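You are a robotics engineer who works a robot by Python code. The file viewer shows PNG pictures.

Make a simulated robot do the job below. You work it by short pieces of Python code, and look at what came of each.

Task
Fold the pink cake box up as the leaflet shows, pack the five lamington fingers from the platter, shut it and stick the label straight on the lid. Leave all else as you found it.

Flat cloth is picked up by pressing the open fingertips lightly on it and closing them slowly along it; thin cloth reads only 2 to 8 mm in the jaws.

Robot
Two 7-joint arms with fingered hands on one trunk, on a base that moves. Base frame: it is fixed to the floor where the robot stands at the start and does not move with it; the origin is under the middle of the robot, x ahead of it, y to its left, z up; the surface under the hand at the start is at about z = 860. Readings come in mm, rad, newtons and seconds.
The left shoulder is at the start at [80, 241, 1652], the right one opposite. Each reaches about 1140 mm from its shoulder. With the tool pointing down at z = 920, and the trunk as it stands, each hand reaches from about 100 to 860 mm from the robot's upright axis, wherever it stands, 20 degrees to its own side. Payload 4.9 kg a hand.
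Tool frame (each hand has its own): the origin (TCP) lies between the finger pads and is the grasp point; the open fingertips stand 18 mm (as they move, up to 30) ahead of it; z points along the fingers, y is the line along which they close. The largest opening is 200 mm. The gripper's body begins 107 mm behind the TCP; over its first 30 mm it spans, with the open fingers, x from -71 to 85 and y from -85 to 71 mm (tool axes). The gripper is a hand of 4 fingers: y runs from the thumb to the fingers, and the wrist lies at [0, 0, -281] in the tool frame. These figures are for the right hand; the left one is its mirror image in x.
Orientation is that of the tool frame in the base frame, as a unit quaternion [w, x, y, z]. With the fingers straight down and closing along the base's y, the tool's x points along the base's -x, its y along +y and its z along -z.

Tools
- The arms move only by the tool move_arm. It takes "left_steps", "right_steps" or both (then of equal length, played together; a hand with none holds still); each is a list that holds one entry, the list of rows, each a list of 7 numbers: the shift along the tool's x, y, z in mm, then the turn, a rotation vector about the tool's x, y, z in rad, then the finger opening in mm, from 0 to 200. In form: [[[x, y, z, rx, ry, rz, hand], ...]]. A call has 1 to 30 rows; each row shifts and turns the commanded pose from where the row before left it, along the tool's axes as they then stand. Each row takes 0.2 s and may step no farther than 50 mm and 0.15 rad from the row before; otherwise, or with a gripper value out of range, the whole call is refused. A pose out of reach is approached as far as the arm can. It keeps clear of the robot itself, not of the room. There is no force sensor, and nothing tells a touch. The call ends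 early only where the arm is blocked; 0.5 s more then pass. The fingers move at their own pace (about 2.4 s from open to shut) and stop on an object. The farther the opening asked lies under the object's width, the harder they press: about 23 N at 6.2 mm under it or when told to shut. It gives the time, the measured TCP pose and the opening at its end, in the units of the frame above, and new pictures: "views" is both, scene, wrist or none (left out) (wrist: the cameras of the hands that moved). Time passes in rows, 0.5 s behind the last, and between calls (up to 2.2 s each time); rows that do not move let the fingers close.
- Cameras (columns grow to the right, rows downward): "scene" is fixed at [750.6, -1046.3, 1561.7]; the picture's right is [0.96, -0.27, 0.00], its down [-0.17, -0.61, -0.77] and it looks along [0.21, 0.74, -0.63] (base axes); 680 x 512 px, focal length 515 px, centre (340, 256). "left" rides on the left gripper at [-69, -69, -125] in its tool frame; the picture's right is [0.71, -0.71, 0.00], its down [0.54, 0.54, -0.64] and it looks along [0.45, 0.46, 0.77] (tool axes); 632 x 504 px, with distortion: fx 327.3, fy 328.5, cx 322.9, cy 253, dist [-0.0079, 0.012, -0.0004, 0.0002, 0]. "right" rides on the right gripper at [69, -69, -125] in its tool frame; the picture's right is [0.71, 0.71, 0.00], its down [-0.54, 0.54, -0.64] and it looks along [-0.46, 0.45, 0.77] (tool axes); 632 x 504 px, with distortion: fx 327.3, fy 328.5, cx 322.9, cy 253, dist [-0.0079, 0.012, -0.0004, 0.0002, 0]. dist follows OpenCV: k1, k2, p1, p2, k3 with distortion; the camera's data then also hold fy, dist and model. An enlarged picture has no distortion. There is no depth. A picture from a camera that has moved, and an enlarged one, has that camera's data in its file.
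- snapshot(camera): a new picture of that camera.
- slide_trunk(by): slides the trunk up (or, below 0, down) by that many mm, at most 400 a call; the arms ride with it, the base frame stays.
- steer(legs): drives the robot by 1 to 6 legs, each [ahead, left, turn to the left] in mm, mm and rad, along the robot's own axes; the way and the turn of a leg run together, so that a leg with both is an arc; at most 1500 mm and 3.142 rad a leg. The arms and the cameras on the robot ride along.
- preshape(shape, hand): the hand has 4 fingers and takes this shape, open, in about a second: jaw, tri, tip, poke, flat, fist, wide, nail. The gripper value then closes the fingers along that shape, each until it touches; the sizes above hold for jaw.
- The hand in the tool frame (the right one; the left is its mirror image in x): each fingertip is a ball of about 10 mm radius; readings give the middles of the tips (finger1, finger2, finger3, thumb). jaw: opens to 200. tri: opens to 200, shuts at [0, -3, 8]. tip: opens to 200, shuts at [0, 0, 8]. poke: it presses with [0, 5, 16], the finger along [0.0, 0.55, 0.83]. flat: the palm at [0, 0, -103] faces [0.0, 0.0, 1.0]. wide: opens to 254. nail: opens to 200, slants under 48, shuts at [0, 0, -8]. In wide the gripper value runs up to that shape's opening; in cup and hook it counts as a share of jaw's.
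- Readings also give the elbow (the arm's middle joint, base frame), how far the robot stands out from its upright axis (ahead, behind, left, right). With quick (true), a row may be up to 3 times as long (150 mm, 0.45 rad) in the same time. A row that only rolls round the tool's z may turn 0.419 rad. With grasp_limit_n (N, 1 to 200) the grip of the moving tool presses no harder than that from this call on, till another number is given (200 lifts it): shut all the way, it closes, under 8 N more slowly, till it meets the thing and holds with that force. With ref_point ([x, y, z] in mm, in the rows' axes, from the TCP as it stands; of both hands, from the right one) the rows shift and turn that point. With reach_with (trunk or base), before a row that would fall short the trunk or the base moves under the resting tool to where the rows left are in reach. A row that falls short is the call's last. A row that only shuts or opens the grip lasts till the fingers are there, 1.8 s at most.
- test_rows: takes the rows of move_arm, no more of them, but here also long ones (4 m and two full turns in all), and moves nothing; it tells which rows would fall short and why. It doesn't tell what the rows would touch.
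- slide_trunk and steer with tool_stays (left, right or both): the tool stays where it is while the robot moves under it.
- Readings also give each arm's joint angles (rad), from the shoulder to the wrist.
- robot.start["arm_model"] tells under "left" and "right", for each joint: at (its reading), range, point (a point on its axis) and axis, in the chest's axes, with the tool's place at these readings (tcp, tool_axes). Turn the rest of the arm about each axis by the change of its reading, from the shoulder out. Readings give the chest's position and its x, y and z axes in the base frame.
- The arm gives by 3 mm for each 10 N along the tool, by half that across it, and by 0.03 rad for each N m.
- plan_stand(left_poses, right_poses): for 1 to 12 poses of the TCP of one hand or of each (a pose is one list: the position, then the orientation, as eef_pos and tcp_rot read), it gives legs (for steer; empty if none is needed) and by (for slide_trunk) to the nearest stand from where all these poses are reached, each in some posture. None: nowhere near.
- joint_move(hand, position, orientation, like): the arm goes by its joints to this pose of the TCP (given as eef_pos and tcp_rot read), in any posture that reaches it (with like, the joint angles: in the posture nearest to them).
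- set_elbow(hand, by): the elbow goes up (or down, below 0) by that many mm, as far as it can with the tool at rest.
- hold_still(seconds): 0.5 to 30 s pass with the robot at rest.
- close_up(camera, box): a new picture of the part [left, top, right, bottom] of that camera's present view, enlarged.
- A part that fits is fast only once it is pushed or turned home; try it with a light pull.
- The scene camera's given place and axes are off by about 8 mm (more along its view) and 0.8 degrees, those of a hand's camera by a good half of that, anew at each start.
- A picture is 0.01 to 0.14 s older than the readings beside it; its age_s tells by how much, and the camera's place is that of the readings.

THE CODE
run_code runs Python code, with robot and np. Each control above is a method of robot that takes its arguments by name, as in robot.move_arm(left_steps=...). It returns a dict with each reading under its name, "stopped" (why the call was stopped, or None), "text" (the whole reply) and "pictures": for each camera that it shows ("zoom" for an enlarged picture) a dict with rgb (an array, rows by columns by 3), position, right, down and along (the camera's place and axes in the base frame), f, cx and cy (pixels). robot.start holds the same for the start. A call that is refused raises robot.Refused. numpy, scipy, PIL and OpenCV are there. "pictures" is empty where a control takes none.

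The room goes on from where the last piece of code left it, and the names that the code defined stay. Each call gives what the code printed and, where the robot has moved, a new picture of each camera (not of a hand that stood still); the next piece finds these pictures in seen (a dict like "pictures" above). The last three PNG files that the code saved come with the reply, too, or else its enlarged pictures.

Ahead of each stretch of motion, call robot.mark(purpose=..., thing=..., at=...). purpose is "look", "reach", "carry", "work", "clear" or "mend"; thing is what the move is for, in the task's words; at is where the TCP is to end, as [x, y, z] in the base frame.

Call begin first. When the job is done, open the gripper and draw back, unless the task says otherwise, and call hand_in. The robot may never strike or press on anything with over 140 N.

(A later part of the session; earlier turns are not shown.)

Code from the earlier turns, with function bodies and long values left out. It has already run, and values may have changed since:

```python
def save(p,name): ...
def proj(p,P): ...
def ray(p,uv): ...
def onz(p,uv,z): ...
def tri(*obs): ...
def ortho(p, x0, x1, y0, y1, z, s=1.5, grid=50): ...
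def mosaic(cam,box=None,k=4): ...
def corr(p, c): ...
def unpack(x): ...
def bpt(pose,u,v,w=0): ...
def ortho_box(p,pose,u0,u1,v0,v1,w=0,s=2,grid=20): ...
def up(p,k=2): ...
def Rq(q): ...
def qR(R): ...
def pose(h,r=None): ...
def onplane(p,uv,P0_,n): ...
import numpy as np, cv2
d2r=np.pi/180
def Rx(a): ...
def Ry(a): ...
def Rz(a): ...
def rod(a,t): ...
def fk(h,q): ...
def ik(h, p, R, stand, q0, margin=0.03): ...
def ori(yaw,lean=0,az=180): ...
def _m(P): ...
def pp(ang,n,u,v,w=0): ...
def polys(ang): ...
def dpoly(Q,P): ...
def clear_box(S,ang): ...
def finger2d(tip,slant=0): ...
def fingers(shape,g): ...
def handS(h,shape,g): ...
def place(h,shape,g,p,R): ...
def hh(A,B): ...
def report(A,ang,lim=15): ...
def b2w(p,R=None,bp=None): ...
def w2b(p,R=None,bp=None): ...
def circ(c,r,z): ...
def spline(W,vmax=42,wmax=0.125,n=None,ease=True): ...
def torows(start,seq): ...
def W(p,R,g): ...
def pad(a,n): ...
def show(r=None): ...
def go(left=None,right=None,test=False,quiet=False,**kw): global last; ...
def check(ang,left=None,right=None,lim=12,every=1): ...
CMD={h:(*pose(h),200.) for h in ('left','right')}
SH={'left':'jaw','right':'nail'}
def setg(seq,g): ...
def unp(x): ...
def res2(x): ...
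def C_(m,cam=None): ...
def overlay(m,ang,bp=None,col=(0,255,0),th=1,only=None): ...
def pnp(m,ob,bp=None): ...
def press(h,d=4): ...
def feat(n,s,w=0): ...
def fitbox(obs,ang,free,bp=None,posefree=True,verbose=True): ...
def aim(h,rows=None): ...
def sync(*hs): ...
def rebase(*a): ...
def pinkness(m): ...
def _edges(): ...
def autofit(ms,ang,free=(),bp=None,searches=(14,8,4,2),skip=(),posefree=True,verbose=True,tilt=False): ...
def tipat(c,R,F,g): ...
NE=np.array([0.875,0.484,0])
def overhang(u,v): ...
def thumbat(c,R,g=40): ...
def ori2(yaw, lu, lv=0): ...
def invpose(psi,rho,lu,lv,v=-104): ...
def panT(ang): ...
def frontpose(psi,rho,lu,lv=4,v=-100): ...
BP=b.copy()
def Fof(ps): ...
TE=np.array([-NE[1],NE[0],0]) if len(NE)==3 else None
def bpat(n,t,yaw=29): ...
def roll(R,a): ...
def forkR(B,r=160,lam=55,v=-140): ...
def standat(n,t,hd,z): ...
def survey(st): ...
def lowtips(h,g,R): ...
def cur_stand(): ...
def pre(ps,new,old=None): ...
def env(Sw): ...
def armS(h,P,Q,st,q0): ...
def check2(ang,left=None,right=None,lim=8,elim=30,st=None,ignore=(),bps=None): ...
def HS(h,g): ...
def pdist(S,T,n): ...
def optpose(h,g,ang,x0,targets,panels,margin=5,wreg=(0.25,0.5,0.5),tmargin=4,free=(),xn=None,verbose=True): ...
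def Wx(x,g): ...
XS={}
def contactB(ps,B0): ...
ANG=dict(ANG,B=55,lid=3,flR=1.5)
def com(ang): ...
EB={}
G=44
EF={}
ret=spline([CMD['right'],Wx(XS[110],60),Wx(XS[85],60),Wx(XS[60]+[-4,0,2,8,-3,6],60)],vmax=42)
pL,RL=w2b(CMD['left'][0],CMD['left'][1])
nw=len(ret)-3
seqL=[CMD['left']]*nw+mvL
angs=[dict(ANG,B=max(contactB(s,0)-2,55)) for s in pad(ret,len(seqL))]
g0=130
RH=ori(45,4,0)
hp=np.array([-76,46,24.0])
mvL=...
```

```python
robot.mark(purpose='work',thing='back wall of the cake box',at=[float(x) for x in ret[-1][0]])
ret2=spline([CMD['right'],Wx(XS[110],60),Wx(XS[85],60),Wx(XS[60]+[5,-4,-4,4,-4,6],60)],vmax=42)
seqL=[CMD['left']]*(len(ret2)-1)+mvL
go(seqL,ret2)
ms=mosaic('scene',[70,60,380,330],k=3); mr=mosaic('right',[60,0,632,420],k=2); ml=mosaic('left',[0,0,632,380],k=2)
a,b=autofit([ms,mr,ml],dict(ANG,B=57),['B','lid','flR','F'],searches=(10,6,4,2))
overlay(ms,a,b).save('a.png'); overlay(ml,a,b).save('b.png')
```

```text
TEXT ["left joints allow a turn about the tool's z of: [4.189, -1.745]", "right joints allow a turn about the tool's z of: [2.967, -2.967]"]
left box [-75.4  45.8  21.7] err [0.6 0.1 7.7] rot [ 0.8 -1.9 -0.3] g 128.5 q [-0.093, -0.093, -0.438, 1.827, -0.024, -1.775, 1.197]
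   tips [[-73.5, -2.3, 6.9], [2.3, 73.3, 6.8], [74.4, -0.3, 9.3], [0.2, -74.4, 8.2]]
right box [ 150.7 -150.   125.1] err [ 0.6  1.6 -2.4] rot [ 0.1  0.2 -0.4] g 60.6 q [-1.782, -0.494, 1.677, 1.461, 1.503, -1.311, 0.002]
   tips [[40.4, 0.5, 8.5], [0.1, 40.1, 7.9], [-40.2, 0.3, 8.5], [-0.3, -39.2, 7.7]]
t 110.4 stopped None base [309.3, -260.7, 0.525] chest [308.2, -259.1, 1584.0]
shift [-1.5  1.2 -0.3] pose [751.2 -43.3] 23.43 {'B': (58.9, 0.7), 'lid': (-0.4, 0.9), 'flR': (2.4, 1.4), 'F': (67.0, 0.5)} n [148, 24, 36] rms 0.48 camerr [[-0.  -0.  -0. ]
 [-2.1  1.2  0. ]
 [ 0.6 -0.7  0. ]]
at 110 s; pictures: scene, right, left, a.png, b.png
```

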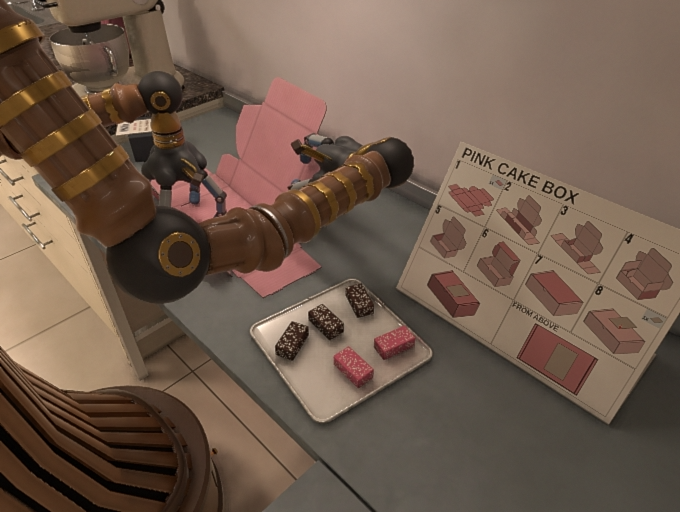

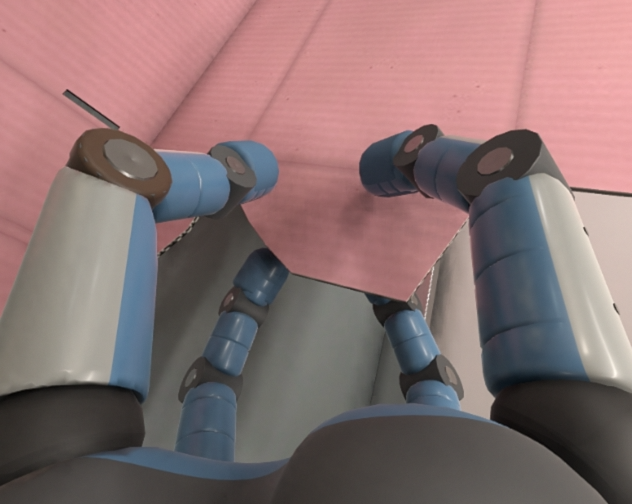

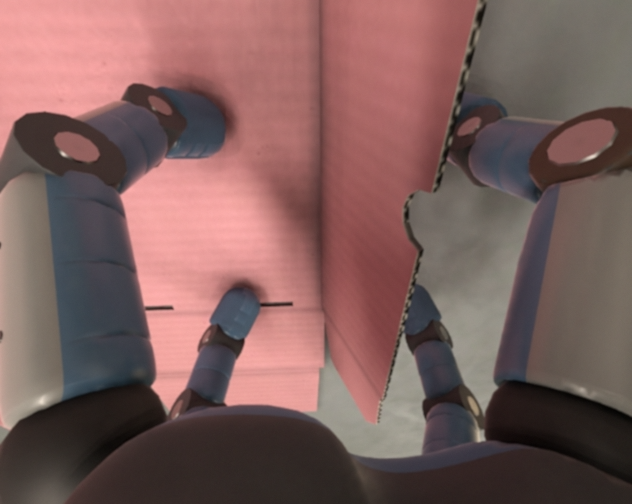

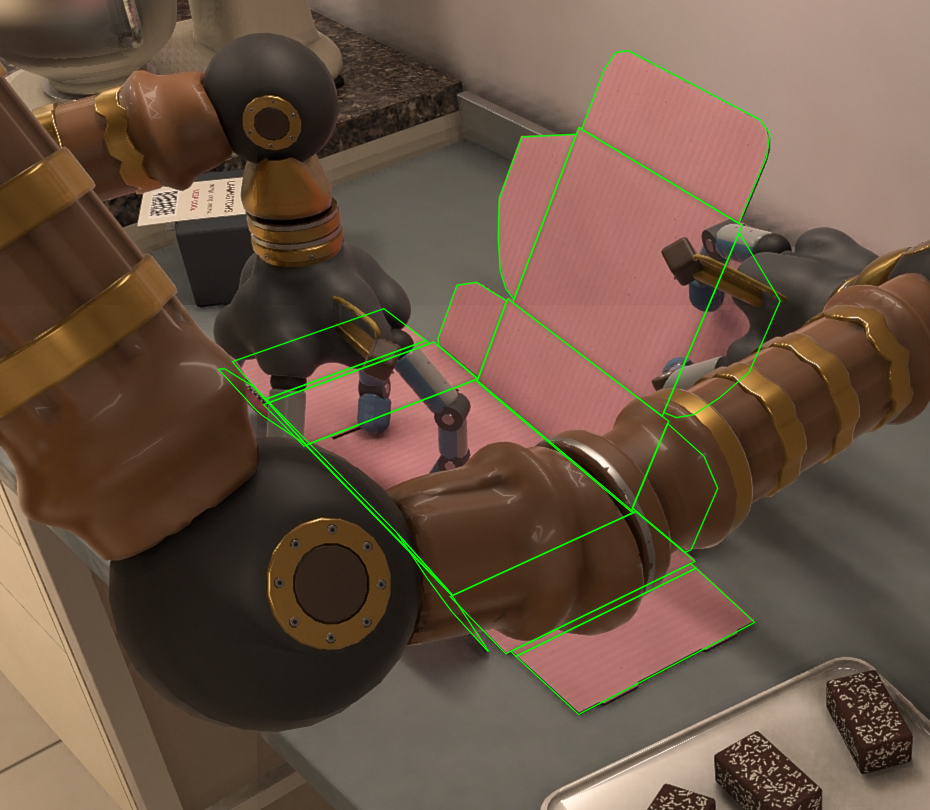

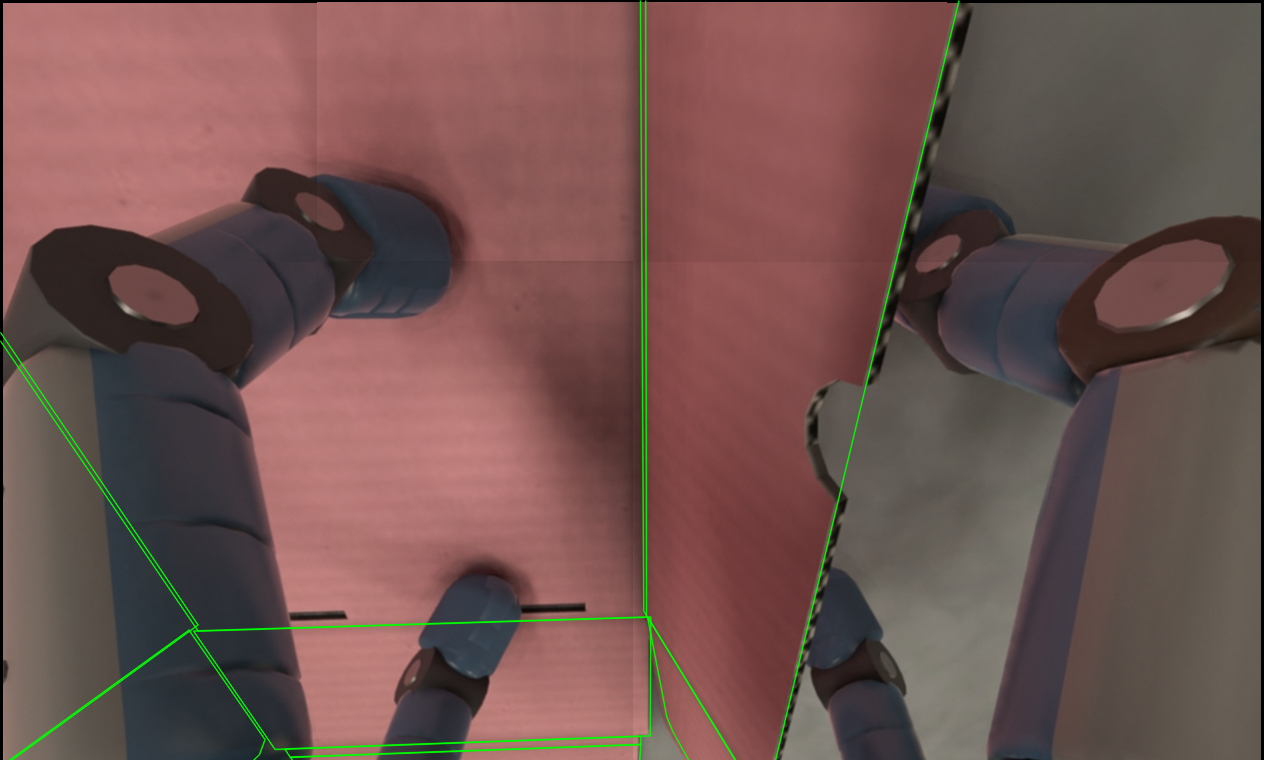

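```python
BP[:]=b; ANG=dict(ANG,B=56,lid=0,flR=0)
def earang(h,ps,ang,n,e0=-10):
    S,N=place(h,SH[h],ps[2],*w2b(ps[0],ps[1])); pre_=PUSH; idx=[i for i,x in enumerate(N) if x.startswith(pre_)]
    for e in np.arange(175,e0,-1.):
        if pdist(S[idx],panT(dict(ang,**{n:e})),n).min()<0: return e+1
    return e0
e0=EB[0]+[4,0,2,0,0,0]
app=spline([CMD['right'],Wx([135,-190,95,6,54,-92],G),Wx(e0,G)],vmax=36)
check2(ANG,None,setg(app,G),lim=6,elim=25)
sw=spline([Wx(e0,G)]+[Wx(EB[e],G) for e in list(EB)[1:]],vmax=22)
PUSH=('tip2','f2_2'); es=[earang('right',s,ANG,'eBR') for s in sw]; print(es)
check2([dict(ANG,eBR=e) for e in es],None,sw,lim=5,elim=25)
```

```text
0 R flR:-4.6/f2_2
1 R flR:3.7/f2_2
4 R platter:12/f3_0
5 R eBR:3.4/f2_2 platter:7/f3_0
rows 6
[np.float64(7.0), np.float64(22.0), np.float64(33.0), np.float64(43.0), np.float64(52.0), np.float64(63.0), np.float64(81.0), np.float64(98.0), np.float64(118.0), np.float64(134.0), np.float64(143.0)]
0 R eBR:0.6/f2_2 platter:8/f3_0
1 R eBR:0.5/f2_2 platter:10/f3_0
2 R eBR:0.2/f2_2 platter:15/f3_0
3 R eBR:0.8/tip2 platter:19/f3_0
4 R eBR:0.4/tip2 platter:24/f3_0
5 R eBR:0.0/tip2
6 R eBR:0.8/tip2
7 R eBR:0.5/tip2
8 R eBR:0.5/tip2
9 R eBR:0.2/tip2
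10 R eBR:0.7/tip2
rows 11
at 110 s; pictures: none, as the robot has not moved
```

```python
_env0=env
def env(Sw):
    o=_env0(Sw); P_=Sw[:,:3]; r=Sw[:,3]; Q=np.c_[P_@NE,P_@TE,P_[:,2]]
    def boxd(lo,hi): return np.linalg.norm(np.maximum(np.maximum(np.array(lo)-Q,Q-np.array(hi)),0),axis=1)-r
    o['platter']=np.minimum(boxd([480,-950,800],[715,-700,875]),boxd([490,-930,800],[700,-745,900]))
    o['splash']=boxd([1002,-2000,800],[1100,100,911]); o['wall']=1018-Q[:,0]-r
    return o
f0=EF[-7]+[-7,0,-2,0,0,0]
out=spline([Wx(EB[138],G),Wx(EB[90]+[-6,-8,2,0,0,-6],30),Wx([5,-212,58,48,50,-110],20),Wx([-75,-226,56,50,48,-115],20),Wx(f0+[-4,-26,2,0,0,0],20),Wx(f0,20)],vmax=36)
out=[(p,R,G if i<2 else 20) for i,(p,R,g) in enumerate(out)]
cr=CMD['right']; CMD['right']=sw[-1]
es=[max(earang('right',s,ANG,'eBR'),65) for s in out]; print(es)
check2([dict(ANG,eBR=e) for e in es],None,out,lim=6,elim=20); CMD['right']=cr
robot.mark(purpose='work',thing='right back ear of the cake box',at=[float(x) for x in sw[-1][0]])
go(right=setg(app,G)+sw)
mr=mosaic('right',[60,0,632,420],k=2); save(mr,'a.png')
```

```text
[np.float64(128.0), np.float64(97.0), np.float64(68.0), 65, 65, 65, 65, 65, 65, 65]
0 R eBR:0.6/tip2
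1 R eBR:0.1/tip2
2 R eBR:0.6/tip2
8 R eFR:1.1/tip2
9 R eFR:-1.4/tip2
rows 10
TEXT ["right joints allow a turn about the tool's z of: [3.84, -3.142]"]
left box [-75.8  44.7  22.4] err [-0.8  0.6  8.4] rot [ 1.  -2.1 -0.2] g 130.2 q [-0.094, -0.096, -0.438, 1.833, -0.03, -1.772, 1.199]
   tips [[-75.3, 0.4, 8.7], [-1.3, 75.8, 8.7], [74.4, -0.3, 9.3], [0.2, -74.4, 8.2]]
right box [ 49.  -99.1  44.4] err [ 1.   0.4 -0.5] rot [ 0.4  0.2 -0.3] g 44.4 q [-1.073, -0.466, 0.841, 1.773, 1.107, -0.913, -0.642]
   tips [[32.3, -0.7, 8.0], [0.8, 32.7, 7.7], [-31.8, 0.2, 8.1], [-0.1, -31.8, 8.0]]
t 114.3 stopped None base [309.4, -260.7, 0.525] chest [306.9, -260.0, 1582.2]
at 115 s; pictures: scene, right, a.png
```

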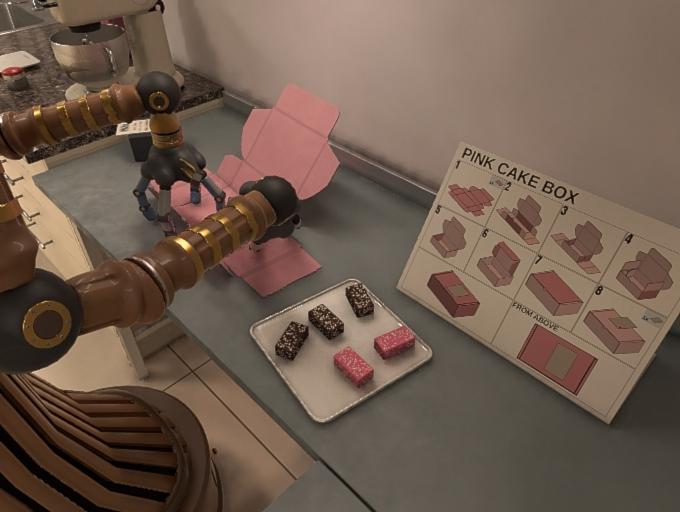

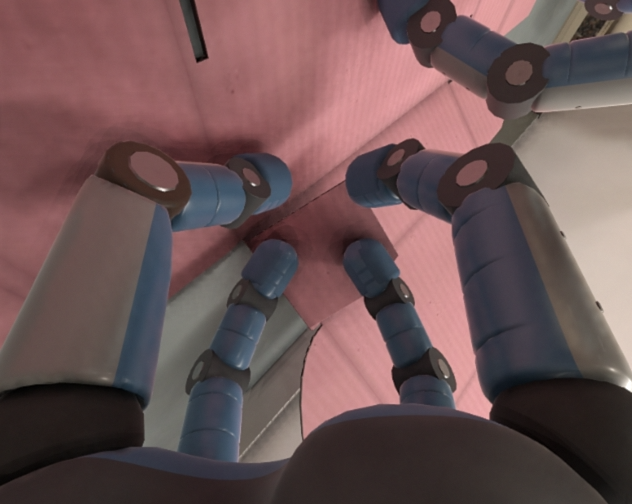

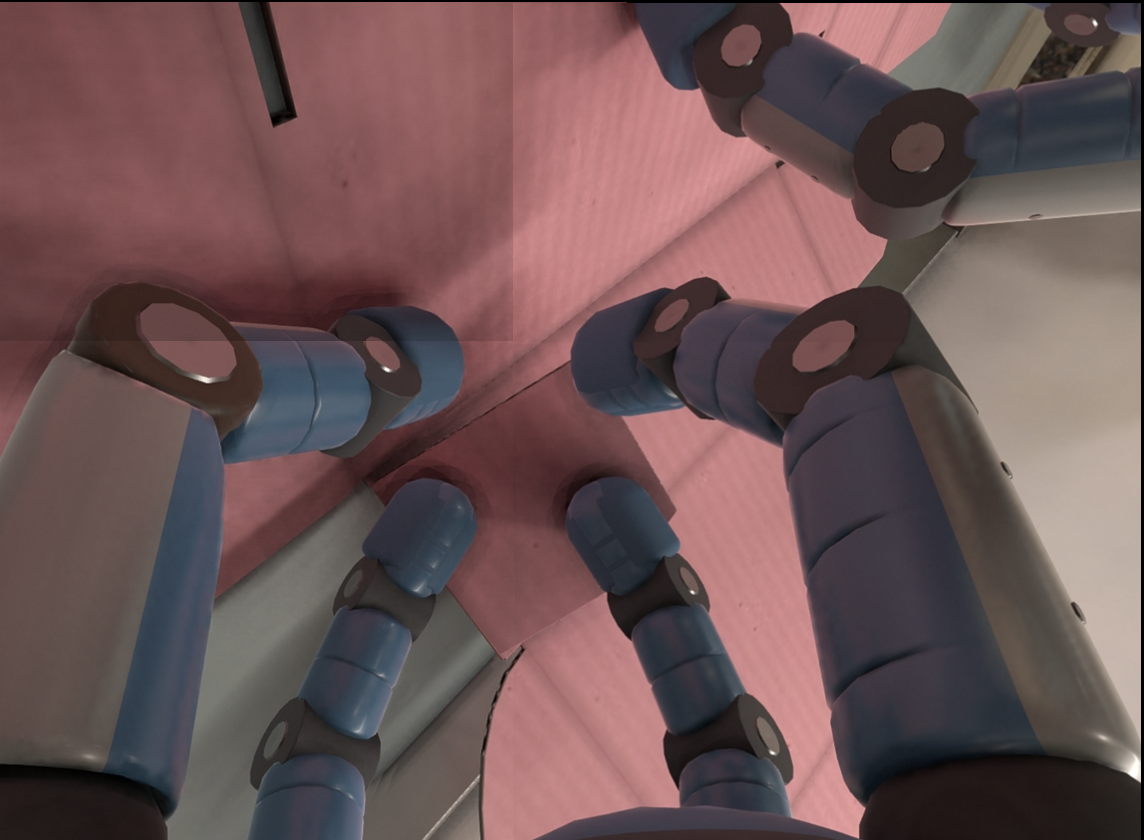

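```python
ms=mosaic('scene',[70,60,380,330],k=3); ml=mosaic('left',[0,0,632,380],k=2)
a,b=autofit([ms,mr,ml],dict(ANG,B=48,eBR=135),['B','eBR'],searches=(10,6,4,2)); overlay(mr,a,b).save('a.png')
EF={}
for e,F,yaw,lam,az,tp,hh_,s_ in ((-7,65,50,50,-128,'tip2',-128,-172),(25,72,48,52,-120,'tip2',-122,-172),(55,69,46,52,-108,'tip1+tip2',-118,-178),(90,65,45,52,-92,'tip1',-120,-168),(115,62,48,52,-80,'tip1',-120,-168),(138,59,52,50,-68,'tip1',-120,-169)):
    an=dict(ANG,F=F,eFR=e,eBR=63 if e<80 else 75); R=ori(yaw,lam,az); S,N=place('right','jaw',16,np.zeros(3),R); x0=np.r_[pp(an,'eFR',hh_,s_,-18)-S[N.index(tp[-4:]),:3],yaw,lam,az]
    EF[e]=optpose('right',16,an,x0,[(tp,'eFR',(hh_,s_,-13 if '+' not in tp else -17),(.5,.6,1))],['eBR','flR','B','F','eFR','oR','iR'],free=[('tip','eFR'),('f1_2','eFR'),('f2_2','eFR'),('f3_2','eFR'),('f2_1','eFR')],margin=5,wreg=(.5,1,1))
```

```text
shift [0.8 1.2 0.1] pose [752.  -42.1] 23.54 {'B': (50.1, 0.1), 'eBR': (123.4, 2.9)} n [166, 26, 39] rms 0.47 camerr [[ 0.  -0.  -0. ]
 [-0.6 -1.3 -0.7]
 [ 1.2  0.1 -0.9]]
[-128. -184.   31.   50.   50. -128.] {'tip1': [-127.0, -173.0, -38.0], 'tip2': [-130.0, -172.0, -13.0], 'tip3': [-114.0, -192.0, -11.0], 'tip4': [-112.0, -193.0, -36.0]} {'eFR': (-0.1, 'tip3'), 'table': (3.9, 'tip4')}
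[ -89. -185.   38.   48.   52. -120.] {'tip1': [-119.0, -158.0, -34.0], 'tip2': [-122.0, -172.0, -13.0], 'tip3': [-104.0, -189.0, -21.0], 'tip4': [-101.0, -175.0, -42.0]} {'eFR': (0.5, 'tip2')}
[ -52. -180.   49.   45.   52. -108.] {'tip1': [-119.0, -168.0, -24.0], 'tip2': [-117.0, -190.0, -12.0], 'tip3': [-98.0, -196.0, -28.0], 'tip4': [-101.0, -174.0, -40.0]} {'eFR': (-0.2, 'tip2')}
[ -34. -141.   57.   45.   52.  -92.] {'tip1': [-120.0, -168.0, -13.0], 'tip2': [-110.0, -191.0, -13.0], 'tip3': [-92.0, -183.0, -29.0], 'tip4': [-102.0, -160.0, -29.0]} {'eFR': (0.5, 'tip1')}
[ -36. -116.   57.   48.   52.  -80.] {'tip1': [-120.0, -168.0, -13.0], 'tip2': [-106.0, -188.0, -20.0], 'tip3': [-89.0, -173.0, -30.0], 'tip4': [-103.0, -153.0, -23.0]} {'eFR': (0.5, 'tip1')}
[-46. -94.  53.  52.  50. -68.] {'tip1': [-120.0, -169.0, -13.0], 'tip2': [-103.0, -185.0, -23.0], 'tip3': [-87.0, -166.0, -27.0], 'tip4': [-104.0, -150.0, -17.0]} {'eFR': (0.5, 'tip1')}
at 115 s; pictures: a.png
```

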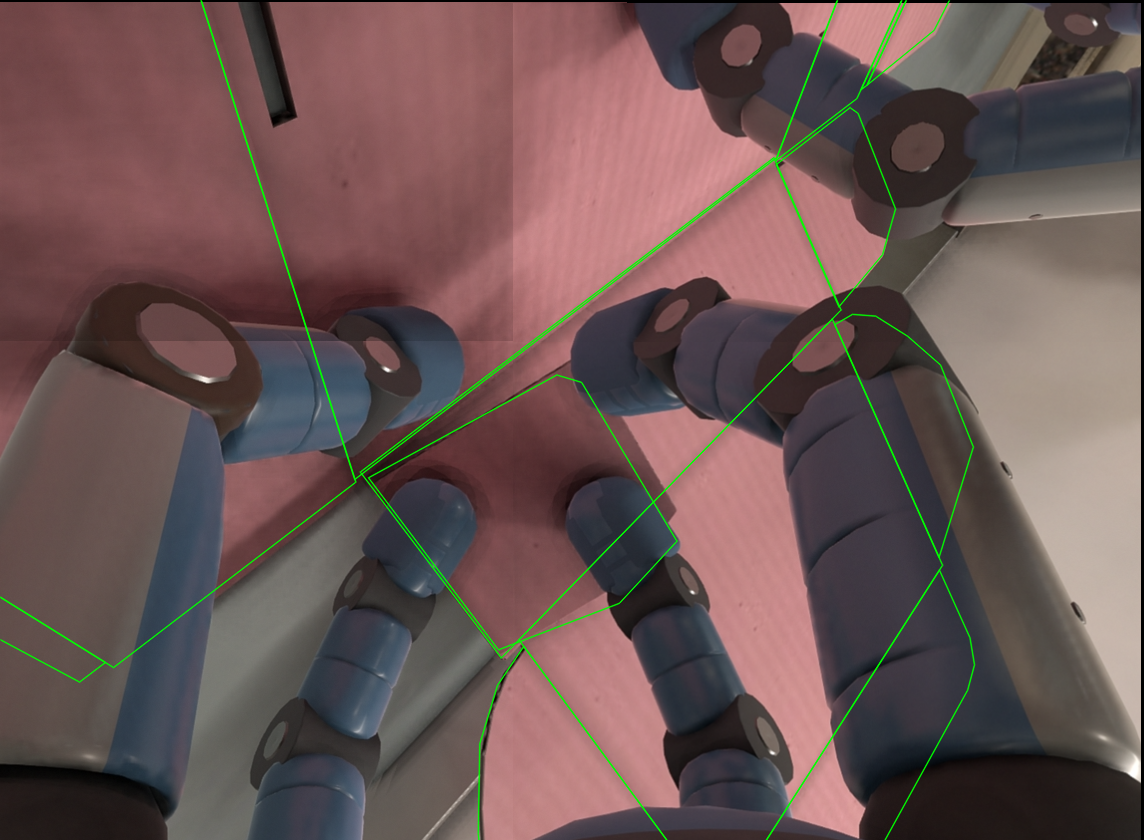

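```python
BP[:2]=(BP[:2]+b[:2])/2
f0=EF[-7]+[-7,0,4,0,0,0]
out=spline([CMD['right'],Wx(EB[90]+[-6,-8,2,0,0,-6],30),Wx([0,-212,58,48,50,-112],16),Wx([-85,-228,50,50,50,-124],16),Wx(f0+[-6,-24,3,0,0,0],16),Wx(f0,16)],vmax=38)
out=[(p,R,G if i<2 else 16) for i,(p,R,g) in enumerate(out)]
PUSH=('tip2','f2_2'); es=[max(earang('right',s,ANG,'eBR'),65) for s in out]
check2([dict(ANG,eBR=e) for e in es],None,out,lim=6,elim=20)
sw=spline([Wx(f0,16)]+[Wx(EF[e],16) for e in list(EF)[1:]],vmax=22)
PUSH=('tip','f1','f2','f3','f4'); es=[earang('right',s,ANG,'eFR') for s in sw]; print(es)
check2([dict(ANG,eFR=e,eBR=64) for e in es],None,sw,lim=5,elim=25)
go(right=out+sw,test=True);
```

```text
0 R eBR:0.6/tip2
1 R eBR:0.1/tip2
2 R eBR:5.1/tip2
7 R eFR:4.2/tip2
9 R eFR:4.1/tip3
rows 10
[np.float64(-4.0), np.float64(12.0), np.float64(29.0), np.float64(45.0), np.float64(56.0), np.float64(70.0), np.float64(86.0), np.float64(102.0), np.float64(120.0), np.float64(134.0), np.float64(142.0)]
0 R eFR:0.3/tip2
1 R eFR:0.5/tip2
2 R eFR:0.2/tip2
3 R eFR:0.6/tip2
4 R eFR:0.9/tip2
5 R eFR:0.5/tip2
6 R eFR:0.9/tip2
7 R eFR:0.6/tip1
8 R eFR:0.8/tip1
9 R eFR:0.1/tip1
10 R eFR:0.2/tip1
rows 11
every row is in reach
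right fingertips at the last pose, as now bent (base frame): [[719.0, -141.0, 932.0], [755.0, -114.0, 922.0], [767.0, -143.0, 889.0], [731.0, -169.0, 898.0]]
at 115 s; pictures: scene
```

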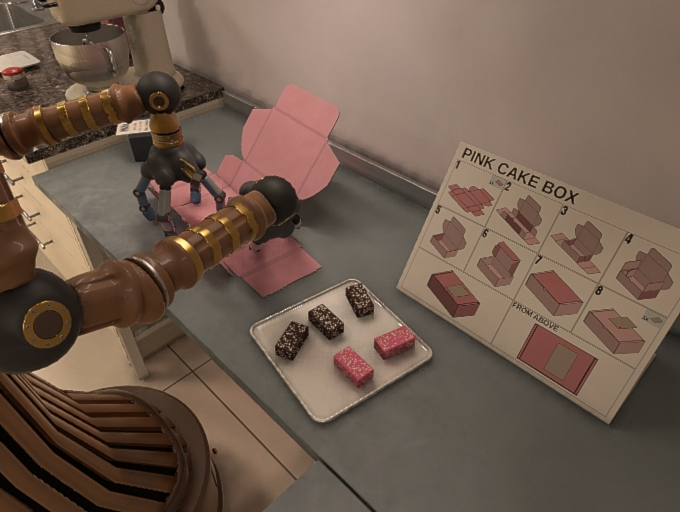

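```python
out=spline([CMD['right'],Wx(EB[90]+[-6,-8,2,0,0,-6],30),Wx([0,-214,58,48,50,-112],16),Wx([-85,-236,50,50,50,-124],16),Wx(f0+[-8,-28,3,0,0,0],16),Wx(f0+[-2,0,0,0,0,0],16)],vmax=38)
out=[(p,R,G if i<2 else 16) for i,(p,R,g) in enumerate(out)]
GT=100; THB=np.array([0,-(10+GT/2),8.])
def thumbR(c,lam,az,g=GT,dy=0): return tipat(c,ori(az+180+dy,lam,az),np.array([0,-(10+g/2),8.]),g)
back=spline([Wx(EF[138],16),Wx(EF[90]+[2,-8,2,0,0,0],16),Wx([-45,-195,64,46,50,-108],40),thumbR((-88,-252,40),50,-126),thumbR((-98,-254,22),50,-132)],vmax=36)
back=[(p,R,16 if i<3 else GT) for i,(p,R,g) in enumerate(back)]
cr=CMD['right']; CMD['right']=sw[-1]
es=[max(earang('right',(s[0],s[1],min(s[2],16+13*max(i-2,0))),ANG,'eFR'),64) for i,s in enumerate(back)]; print(es)
check2([dict(ANG,eFR=e,eBR=64) for e in es],None,[(s[0],s[1],min(s[2],16+13*max(i-2,0))) for i,s in enumerate(back)]+[back[-1]],lim=8,elim=25); CMD['right']=cr
robot.mark(purpose='work',thing='right front ear of the cake box',at=[float(x) for x in sw[-1][0]])
go(right=out+sw)
```

```text
[np.float64(133.0), np.float64(115.0), np.float64(95.0), np.float64(80.0), 64, 64, 64, 64, 64, 64, 64]
0 R eFR:0.5/tip1
1 R eFR:0.7/tip1
2 R eFR:0.4/tip1
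3 R eFR:0.5/tip1
4 R eFR:3.9/tip1
10 R platter:22/f4_1
11 R platter:22/f4_1
rows 12
TEXT ["right joints allow a turn about the tool's z of: [3.665, -2.443]"]
left box [-75.8  43.1  21.3] err [ 0.2 -0.2  7.3] rot [ 0.9 -2.1 -0.5] g 129.8 q [-0.094, -0.096, -0.438, 1.831, -0.028, -1.772, 1.194]
   tips [[-74.9, 0.0, 8.4], [-0.5, 73.9, 8.4], [74.4, -0.3, 9.3], [0.2, -74.4, 8.2]]
right box [-44.8 -92.7  54.6] err [0.2 1.4 1.5] rot [-0.   0.3 -0.2] g 15.3 q [-1.412, -0.405, 1.189, 1.651, 1.25, -1.559, -0.604]
   tips [[18.6, 1.1, 8.6], [0.0, 17.4, 7.4], [-16.2, -1.4, 8.0], [0.4, -18.2, 8.2]]
t 119.4 stopped None base [309.4, -260.7, 0.525] chest [308.0, -258.7, 1582.2]
at 119 s; pictures: scene, right
```

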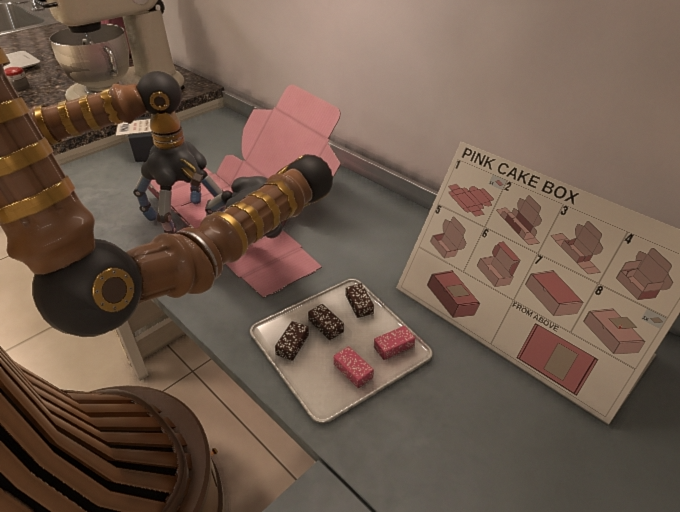

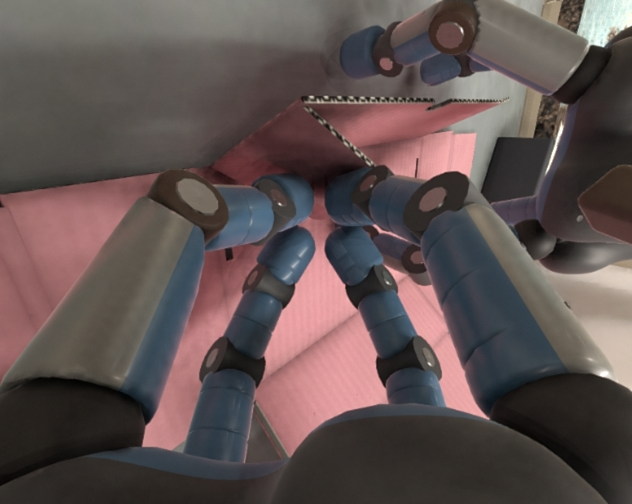

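```python
def pinchpose(F,v,h,sig,g,yaw=45):
    Rw=Ry(-(90-F)); R=Rw@Rx(sig)@ori(yaw); c=np.array([-76.3,v,-1])+Rw@[0,0,h]; return c-R@[0,0,8],R,g
pP,RP,_=pinchpose(65.4,12,43,-15,0); print(pP)
pL,RL=w2b(CMD['left'][0],CMD['left'][1])
mvL=spline([CMD['left'],W(pL+[0,0,22],RL,130),W([-86,36,46],ori2(45,12,-5),100),W(pP,RP,0)],vmax=12,wmax=0.08)
mvL=[(p,R,130 if i<2 else 0) for i,(p,R,g) in enumerate(mvL)]; mvL=pad(mvL,14)
gl=[max(130-12*max(i-2,0),14) for i in range(len(mvL))]
check2(dict(ANG,eFR=64,eBR=64),[(p,R,g) for (p,R,_),g in zip(mvL,gl)],None,lim=6)
```

```text
[-97.4  14.1  45.1]
0 L base:-2.4/tip1 table:-0.4/tip1
3 L F:4.9/f4_2
4 L F:4.2/f4_2
5 L F:4.0/f4_2
6 L F:3.7/f4_2
7 L F:3.1/f4_2
8 L F:2.8/f4_2
9 L F:2.7/f4_2
10 L F:2.0/f4_2
11 L F:-0.7/f1_2
12 L F:-3.5/f1_2
13 L F:-3.5/f1_2
rows 14
at 119 s; pictures: none, as the robot has not moved
```

```python
robot.mark(purpose='reach',thing='front wall and right side panel of the cake box',at=[float(x) for x in back[-1][0]])
go([CMD['left']]*4+mvL,back,grasp_limit_n=200)
ms=mosaic('scene',[70,60,380,330],k=3); mr=mosaic('right',[60,0,632,420],k=2); ml=mosaic('left',[0,0,632,380],k=2)
a,b=autofit([ms,mr,ml],dict(ANG,eFR=63,eBR=63),['B','F','eFR','eBR'],searches=(10,6,4,2))
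overlay(ms,a,b).save('a.png'); overlay(mr,a,b).save('b.png')
```

```text
TEXT ["left joints allow a turn about the tool's z of: [4.887, -0.524]", "right joints allow a turn about the tool's z of: [3.142, -3.84]"]
left box [-98.6  13.5  45.1] err [-0.8 -0.9  0. ] rot [ 0.3 -0.1 -0.4] g 20.9 q [-0.134, -0.459, -0.325, 2.084, -0.003, -1.164, 1.0]
   tips [[-28.4, 0.4, 8.2], [0.1, 26.3, 7.5], [17.1, 0.4, 7.8], [0.9, -16.0, 8.2]]
right box [ -74.1 -228.6   71.8] err [ 1.5  2.  -1.3] rot [ 0.1 -0.1 -0.1] g 99.8 q [-0.572, -0.812, 0.52, 2.058, 1.133, -0.709, -1.045]
   tips [[60.4, 0.6, 7.6], [-0.4, 59.7, 7.9], [-60.3, 0.3, 7.9], [0.6, -60.3, 7.6]]
t 124.2 stopped None base [309.4, -260.7, 0.525] chest [308.2, -259.7, 1581.5]
shift [0.4 1.8 0.1] pose [752.  -40.9] 23.54 {'B': (49.1, 0.1), 'F': (64.5, 0.5), 'eFR': (64.1, 2.8), 'eBR': (69.6, 0.3)} n [184, 147, 3] rms 0.43 camerr [[-0.  -0.  -0. ]
 [-0.5 -1.1  0.8]
 [ 0.  -0.1  0.2]]
at 125 s; pictures: scene, right, left, a.png, b.png
```

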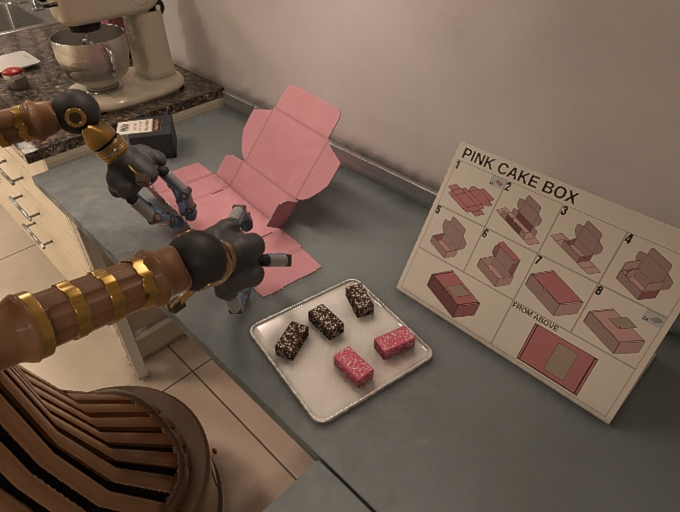

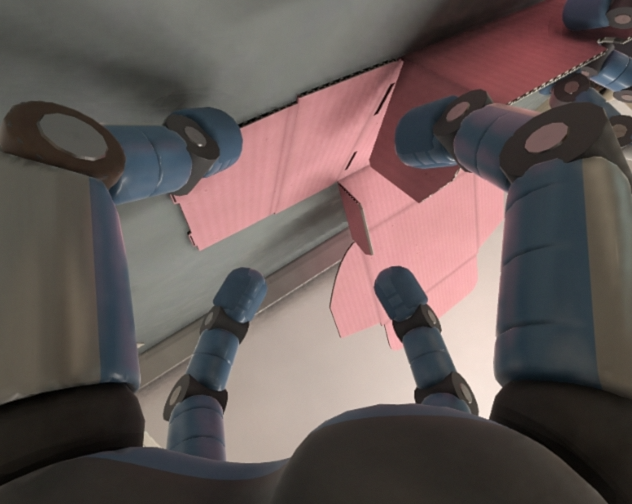

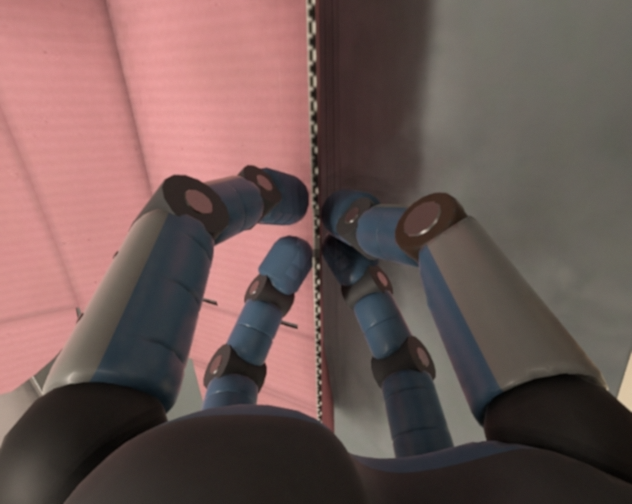

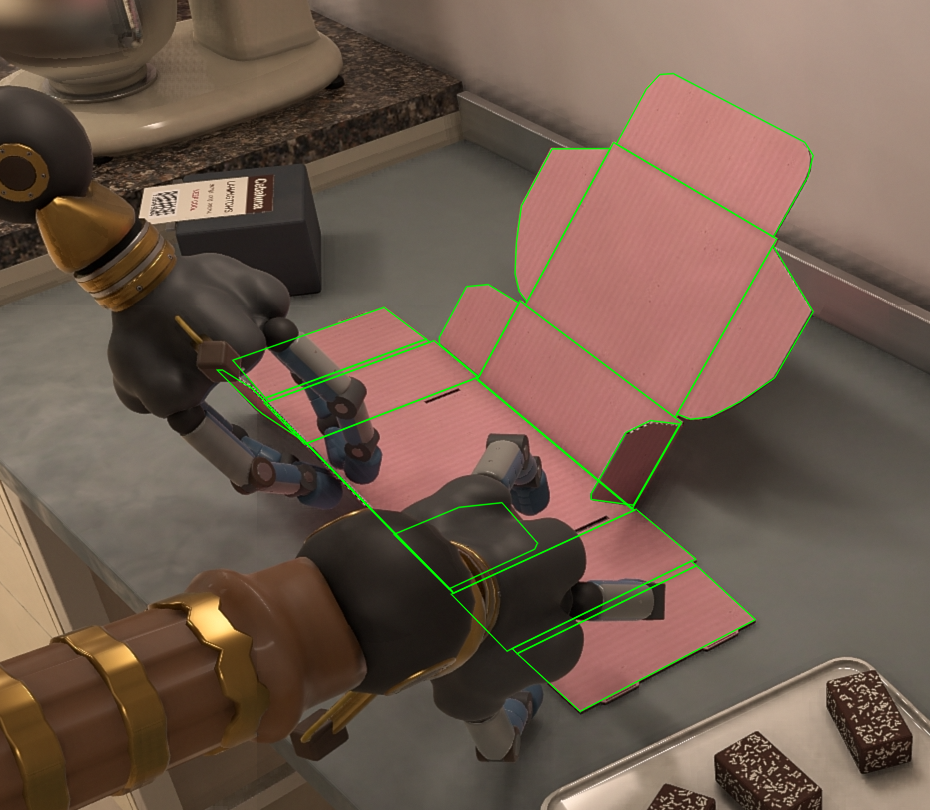

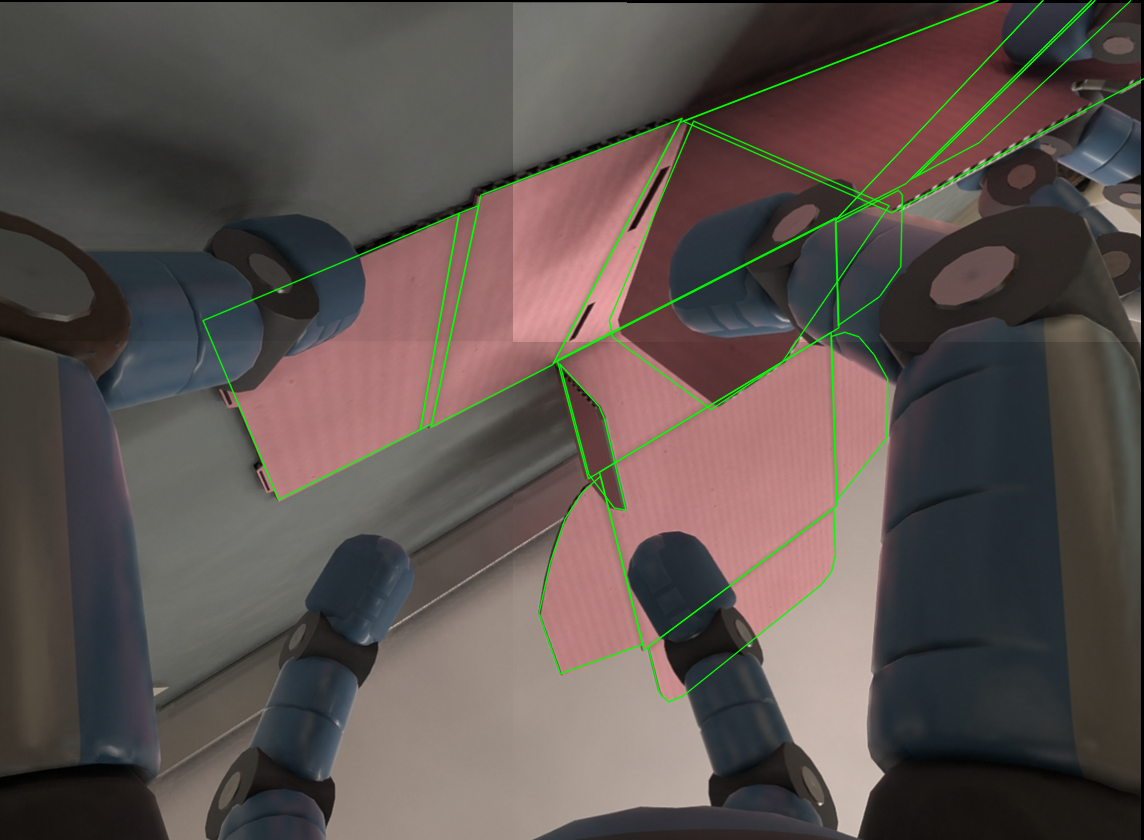

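```python
BP[:]=b; BP[1]-=0.7; ANG=dict(a)
r=robot.snapshot(camera='left'); print(list(r.keys())); print(r['text'][:600]); save(r['pictures']['left'],'a.png')
```

```text
['stopped', 'text', 'taken', 'pictures']
taken
at 125 s; pictures: a.png
```

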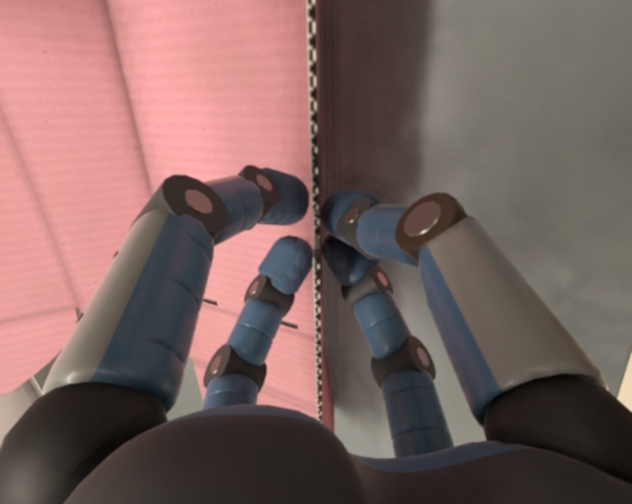

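```python
T,r=aim('left'); print(r['text']); p,R,_=CMD['left']; print(np.round((T-p)@R,1))
m=mosaic('left',[220,120,420,320],k=5); save(m,'a.png')
```

```text
every row is in reach
left fingertips at the last pose, as now bent (base frame): [[677.0, -79.0, 911.0], [667.0, -52.0, 902.0], [651.0, -64.0, 894.0], [655.0, -79.0, 898.0]]
[[-22.2  -1.1   6.9]
 [  0.7  18.5   8. ]
 [ 12.3   0.3   8.4]
 [  1.2 -11.3   7.9]]
at 125 s; pictures: scene, a.png
```

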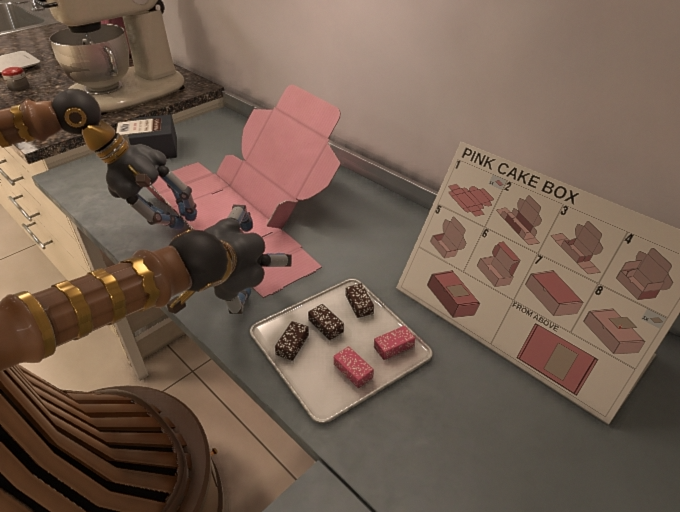

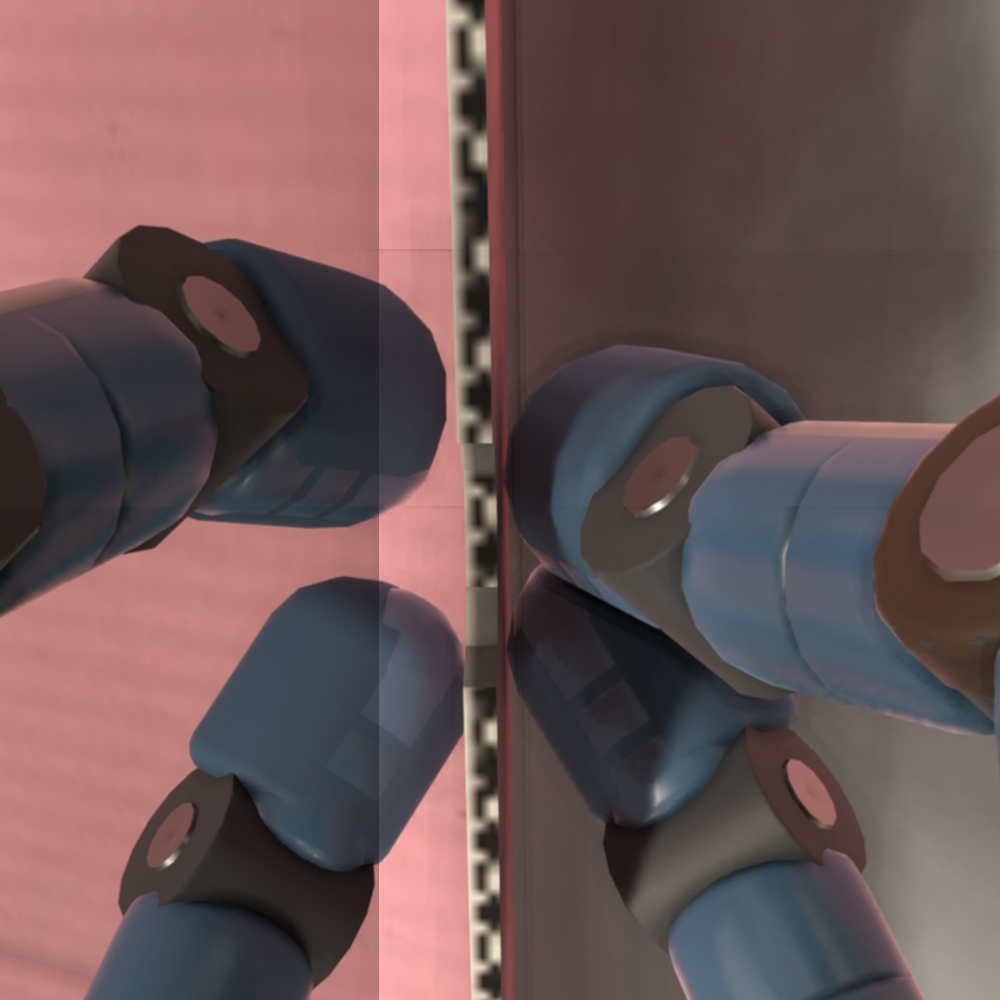

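```python
def pitched(p,R,phi):
    c=np.array([76.5,0,-2]); return c+Ry(phi)@(p-c),Ry(phi)@R
pP,RP=w2b(CMD['left'][0],CMD['left'][1]); print(pP)
phis=[0,0,0,3,9,14,16,16,16,16]
seqL=[W(*pitched(pP,RP,f),0) for f in phis]
ths=[(-97,-254,17),(-96,-254,12),(-95,-254,11),(-95,-254,11),(-95,-254,11),(-92,-254,11),(-80,-253,11),(-66,-252,11),(-57,-251,12),(-56,-251,14)]
seqR=[thumbR(c,50,-132) for c in ths]
check2([dict(ANG,inv=f) for f in phis],setg(seqL,14),seqR,lim=8,elim=20,ignore=('l:F',))
def sidethumb(S,u,lam,az,rho=135,g=GT,dy=0):
    ps=(S-np.degrees(np.arcsin(11.5/rho)))*d2r; return thumbR((u,-118-rho*np.cos(ps),-1+rho*np.sin(ps)),lam,az,g,dy)
arc=spline([seqR[-1],sidethumb(22,-55,50,-130),sidethumb(45,-45,51,-122),sidethumb(70,-30,53,-112),sidethumb(90,-18,55,-104),sidethumb(108,-10,56,-98)],vmax=26)
def Sof(ps,h='right'):
    c=w2b(ps[0]+ps[1]@np.array([0,-(10+ps[2]/2),8.])); d=abs(c[1])-118; rho=np.hypot(d,c[2]+1); return np.degrees(np.arctan2(c[2]+1,d)+np.arcsin(11.5/rho))
ph2=pad([14,9,4,0],len(arc)); dn=[W(*pitched(pP,RP,f),0) for f in ph2[:4]]+[W(pP+[0,0,-3],RP,0),W(pP+[0,0,-5],RP,0)]
Ss=[Sof(s) for s in arc]; print(np.round(Ss))
check2([dict(ANG,inv=f,oR=max(S_-f*0.97,0),eFR=max(64,min(S_,140)),eBR=max(69,min(S_,140))) for f,S_ in zip(ph2,Ss)],setg(dn,14),arc,lim=8,elim=20,ignore=('l:F',))
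go(seqL+dn,seqR+arc,test=True);
```

```text
[-98.2  13.4  45.1]
0 R platter:17/f4_1
1 R table:3.5/tip4 platter:13/f4_1
2 R table:2.5/tip4 platter:12/f4_1
3 R table:2.5/tip4 platter:12/f4_1
4 R table:2.5/tip4 platter:12/f4_1
5 R table:2.5/tip4 platter:11/f4_1
6 R table:2.5/tip4 platter:11/f4_1
7 R iR:2.7/f4_2 table:2.5/tip4 platter:11/f4_1
8 R oR:5.6/tip1 iR:-4.1/f4_2 table:3.5/tip4 platter:12/f4_1
9 R oR:7.4/tip1 iR:-6.3/f4_2 table:5.5/tip4 platter:14/f4_1
rows 10
[ 16.  23.  32.  41.  50.  59.  68.  77.  87.  96. 104. 108.]
0 R iR:-10.9/f4_2
1 R iR:-10.6/f4_2
2 R iR:-11.8/f4_2
3 R iR:-4.6/f4_2
4 R iR:-1.2/f4_2
5 R iR:0.3/tip4
6 R iR:0.3/tip4
7 R iR:0.3/tip4
8 R iR:0.4/tip4
9 R iR:0.4/tip4
10 R iR:0.3/tip4
11 R iR:0.3/tip4
rows 12
every row is in reach
left fingertips at the last pose, as now bent (base frame): [[677.0, -79.0, 906.0], [667.0, -52.0, 896.0], [651.0, -64.0, 889.0], [655.0, -79.0, 893.0]]
right fingertips at the last pose, as now bent (base frame): [[711.0, -108.0, 1043.0], [760.0, -60.0, 1093.0], [827.0, -77.0, 1043.0], [778.0, -125.0, 993.0]]
at 125 s; pictures: scene
```

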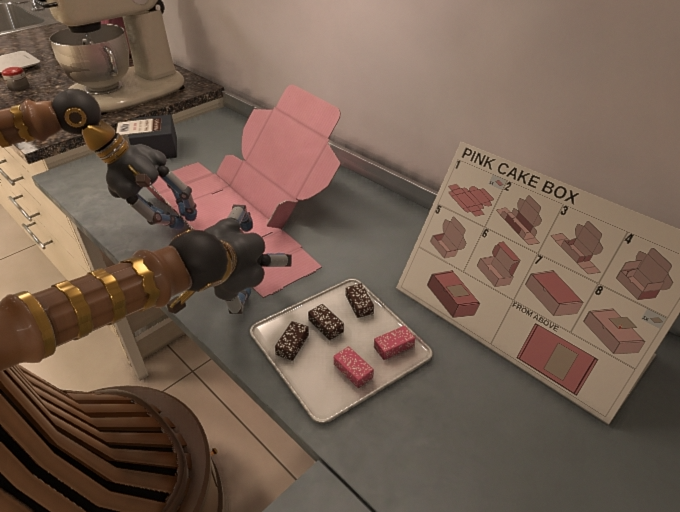

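```python
GT=200
phis=[0,0,0,0,0,3,9,14,16,16,16,16]
pre_=spline([CMD['right'],thumbR((-96,-256,11.5),66,-112,200)],n=8)
seqL=[W(*pitched(pP,RP,f),0) for f in phis]
seqR=setg(pre_,200)+[thumbR(c,66,-112,200) for c in [(-84,-256,11.5),(-64,-255,11.5),(-50,-254,12),(-48,-254,13)]]
check2([dict(ANG,inv=f) for f in phis],setg(seqL,14),[(p,R,min(200,100+13*i)) for i,(p,R,g) in enumerate(seqR)],lim=8,elim=20,ignore=('l:F',))
arc=spline([seqR[-1],sidethumb(22,-48,66,-110,g=200),sidethumb(45,-40,66,-107,g=200),sidethumb(70,-28,66,-103,g=200),sidethumb(90,-15,66,-100,g=200),sidethumb(108,-6,66,-97,g=200)],vmax=26)
ph2=pad([14,9,4,0],len(arc))
Ss=[Sof(s) for s in arc]; print(np.round(Ss))
check2([dict(ANG,inv=f,oR=max(S_-f*0.97,0),eFR=max(64,min(S_,140)),eBR=max(69,min(S_,140))) for f,S_ in zip(ph2,Ss)],setg(dn,14),arc,lim=8,elim=20,ignore=('l:F',))
go(seqL+dn,seqR+arc,test=True);
```

```text
7 R table:7.1/tip4
8 R table:3.0/tip4 platter:19/f4_1
9 R iR:3.4/f4_1 table:3.0/tip4 platter:18/f4_1
10 R iR:-2.0/f4_1 table:3.5/tip4 platter:19/f4_1
11 R iR:-2.8/f4_2 table:4.5/tip4 platter:19/f4_1
rows 12
[ 15.  23.  32.  41.  50.  60.  69.  78.  87.  96. 104. 108.]
0 R iR:-12.3/f4_2
1 R iR:-9.5/f4_2
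2 R iR:-4.2/f4_2
3 R iR:0.1/f4_2
4 R iR:0.3/tip4
5 R iR:0.3/tip4
6 R iR:0.3/tip4
7 R iR:0.3/tip4
8 R iR:0.4/tip4
9 R iR:0.4/tip4
10 R iR:0.3/tip4
11 R iR:0.3/tip4
rows 12
every row is in reach
left fingertips at the last pose, as now bent (base frame): [[677.0, -79.0, 906.0], [667.0, -52.0, 896.0], [651.0, -64.0, 889.0], [655.0, -79.0, 893.0]]
right fingertips at the last pose, as now bent (base frame): [[711.0, -98.0, 1093.0], [762.0, -58.0, 1148.0], [827.0, -64.0, 1094.0], [776.0, -104.0, 1039.0]]
at 125 s; pictures: scene
```

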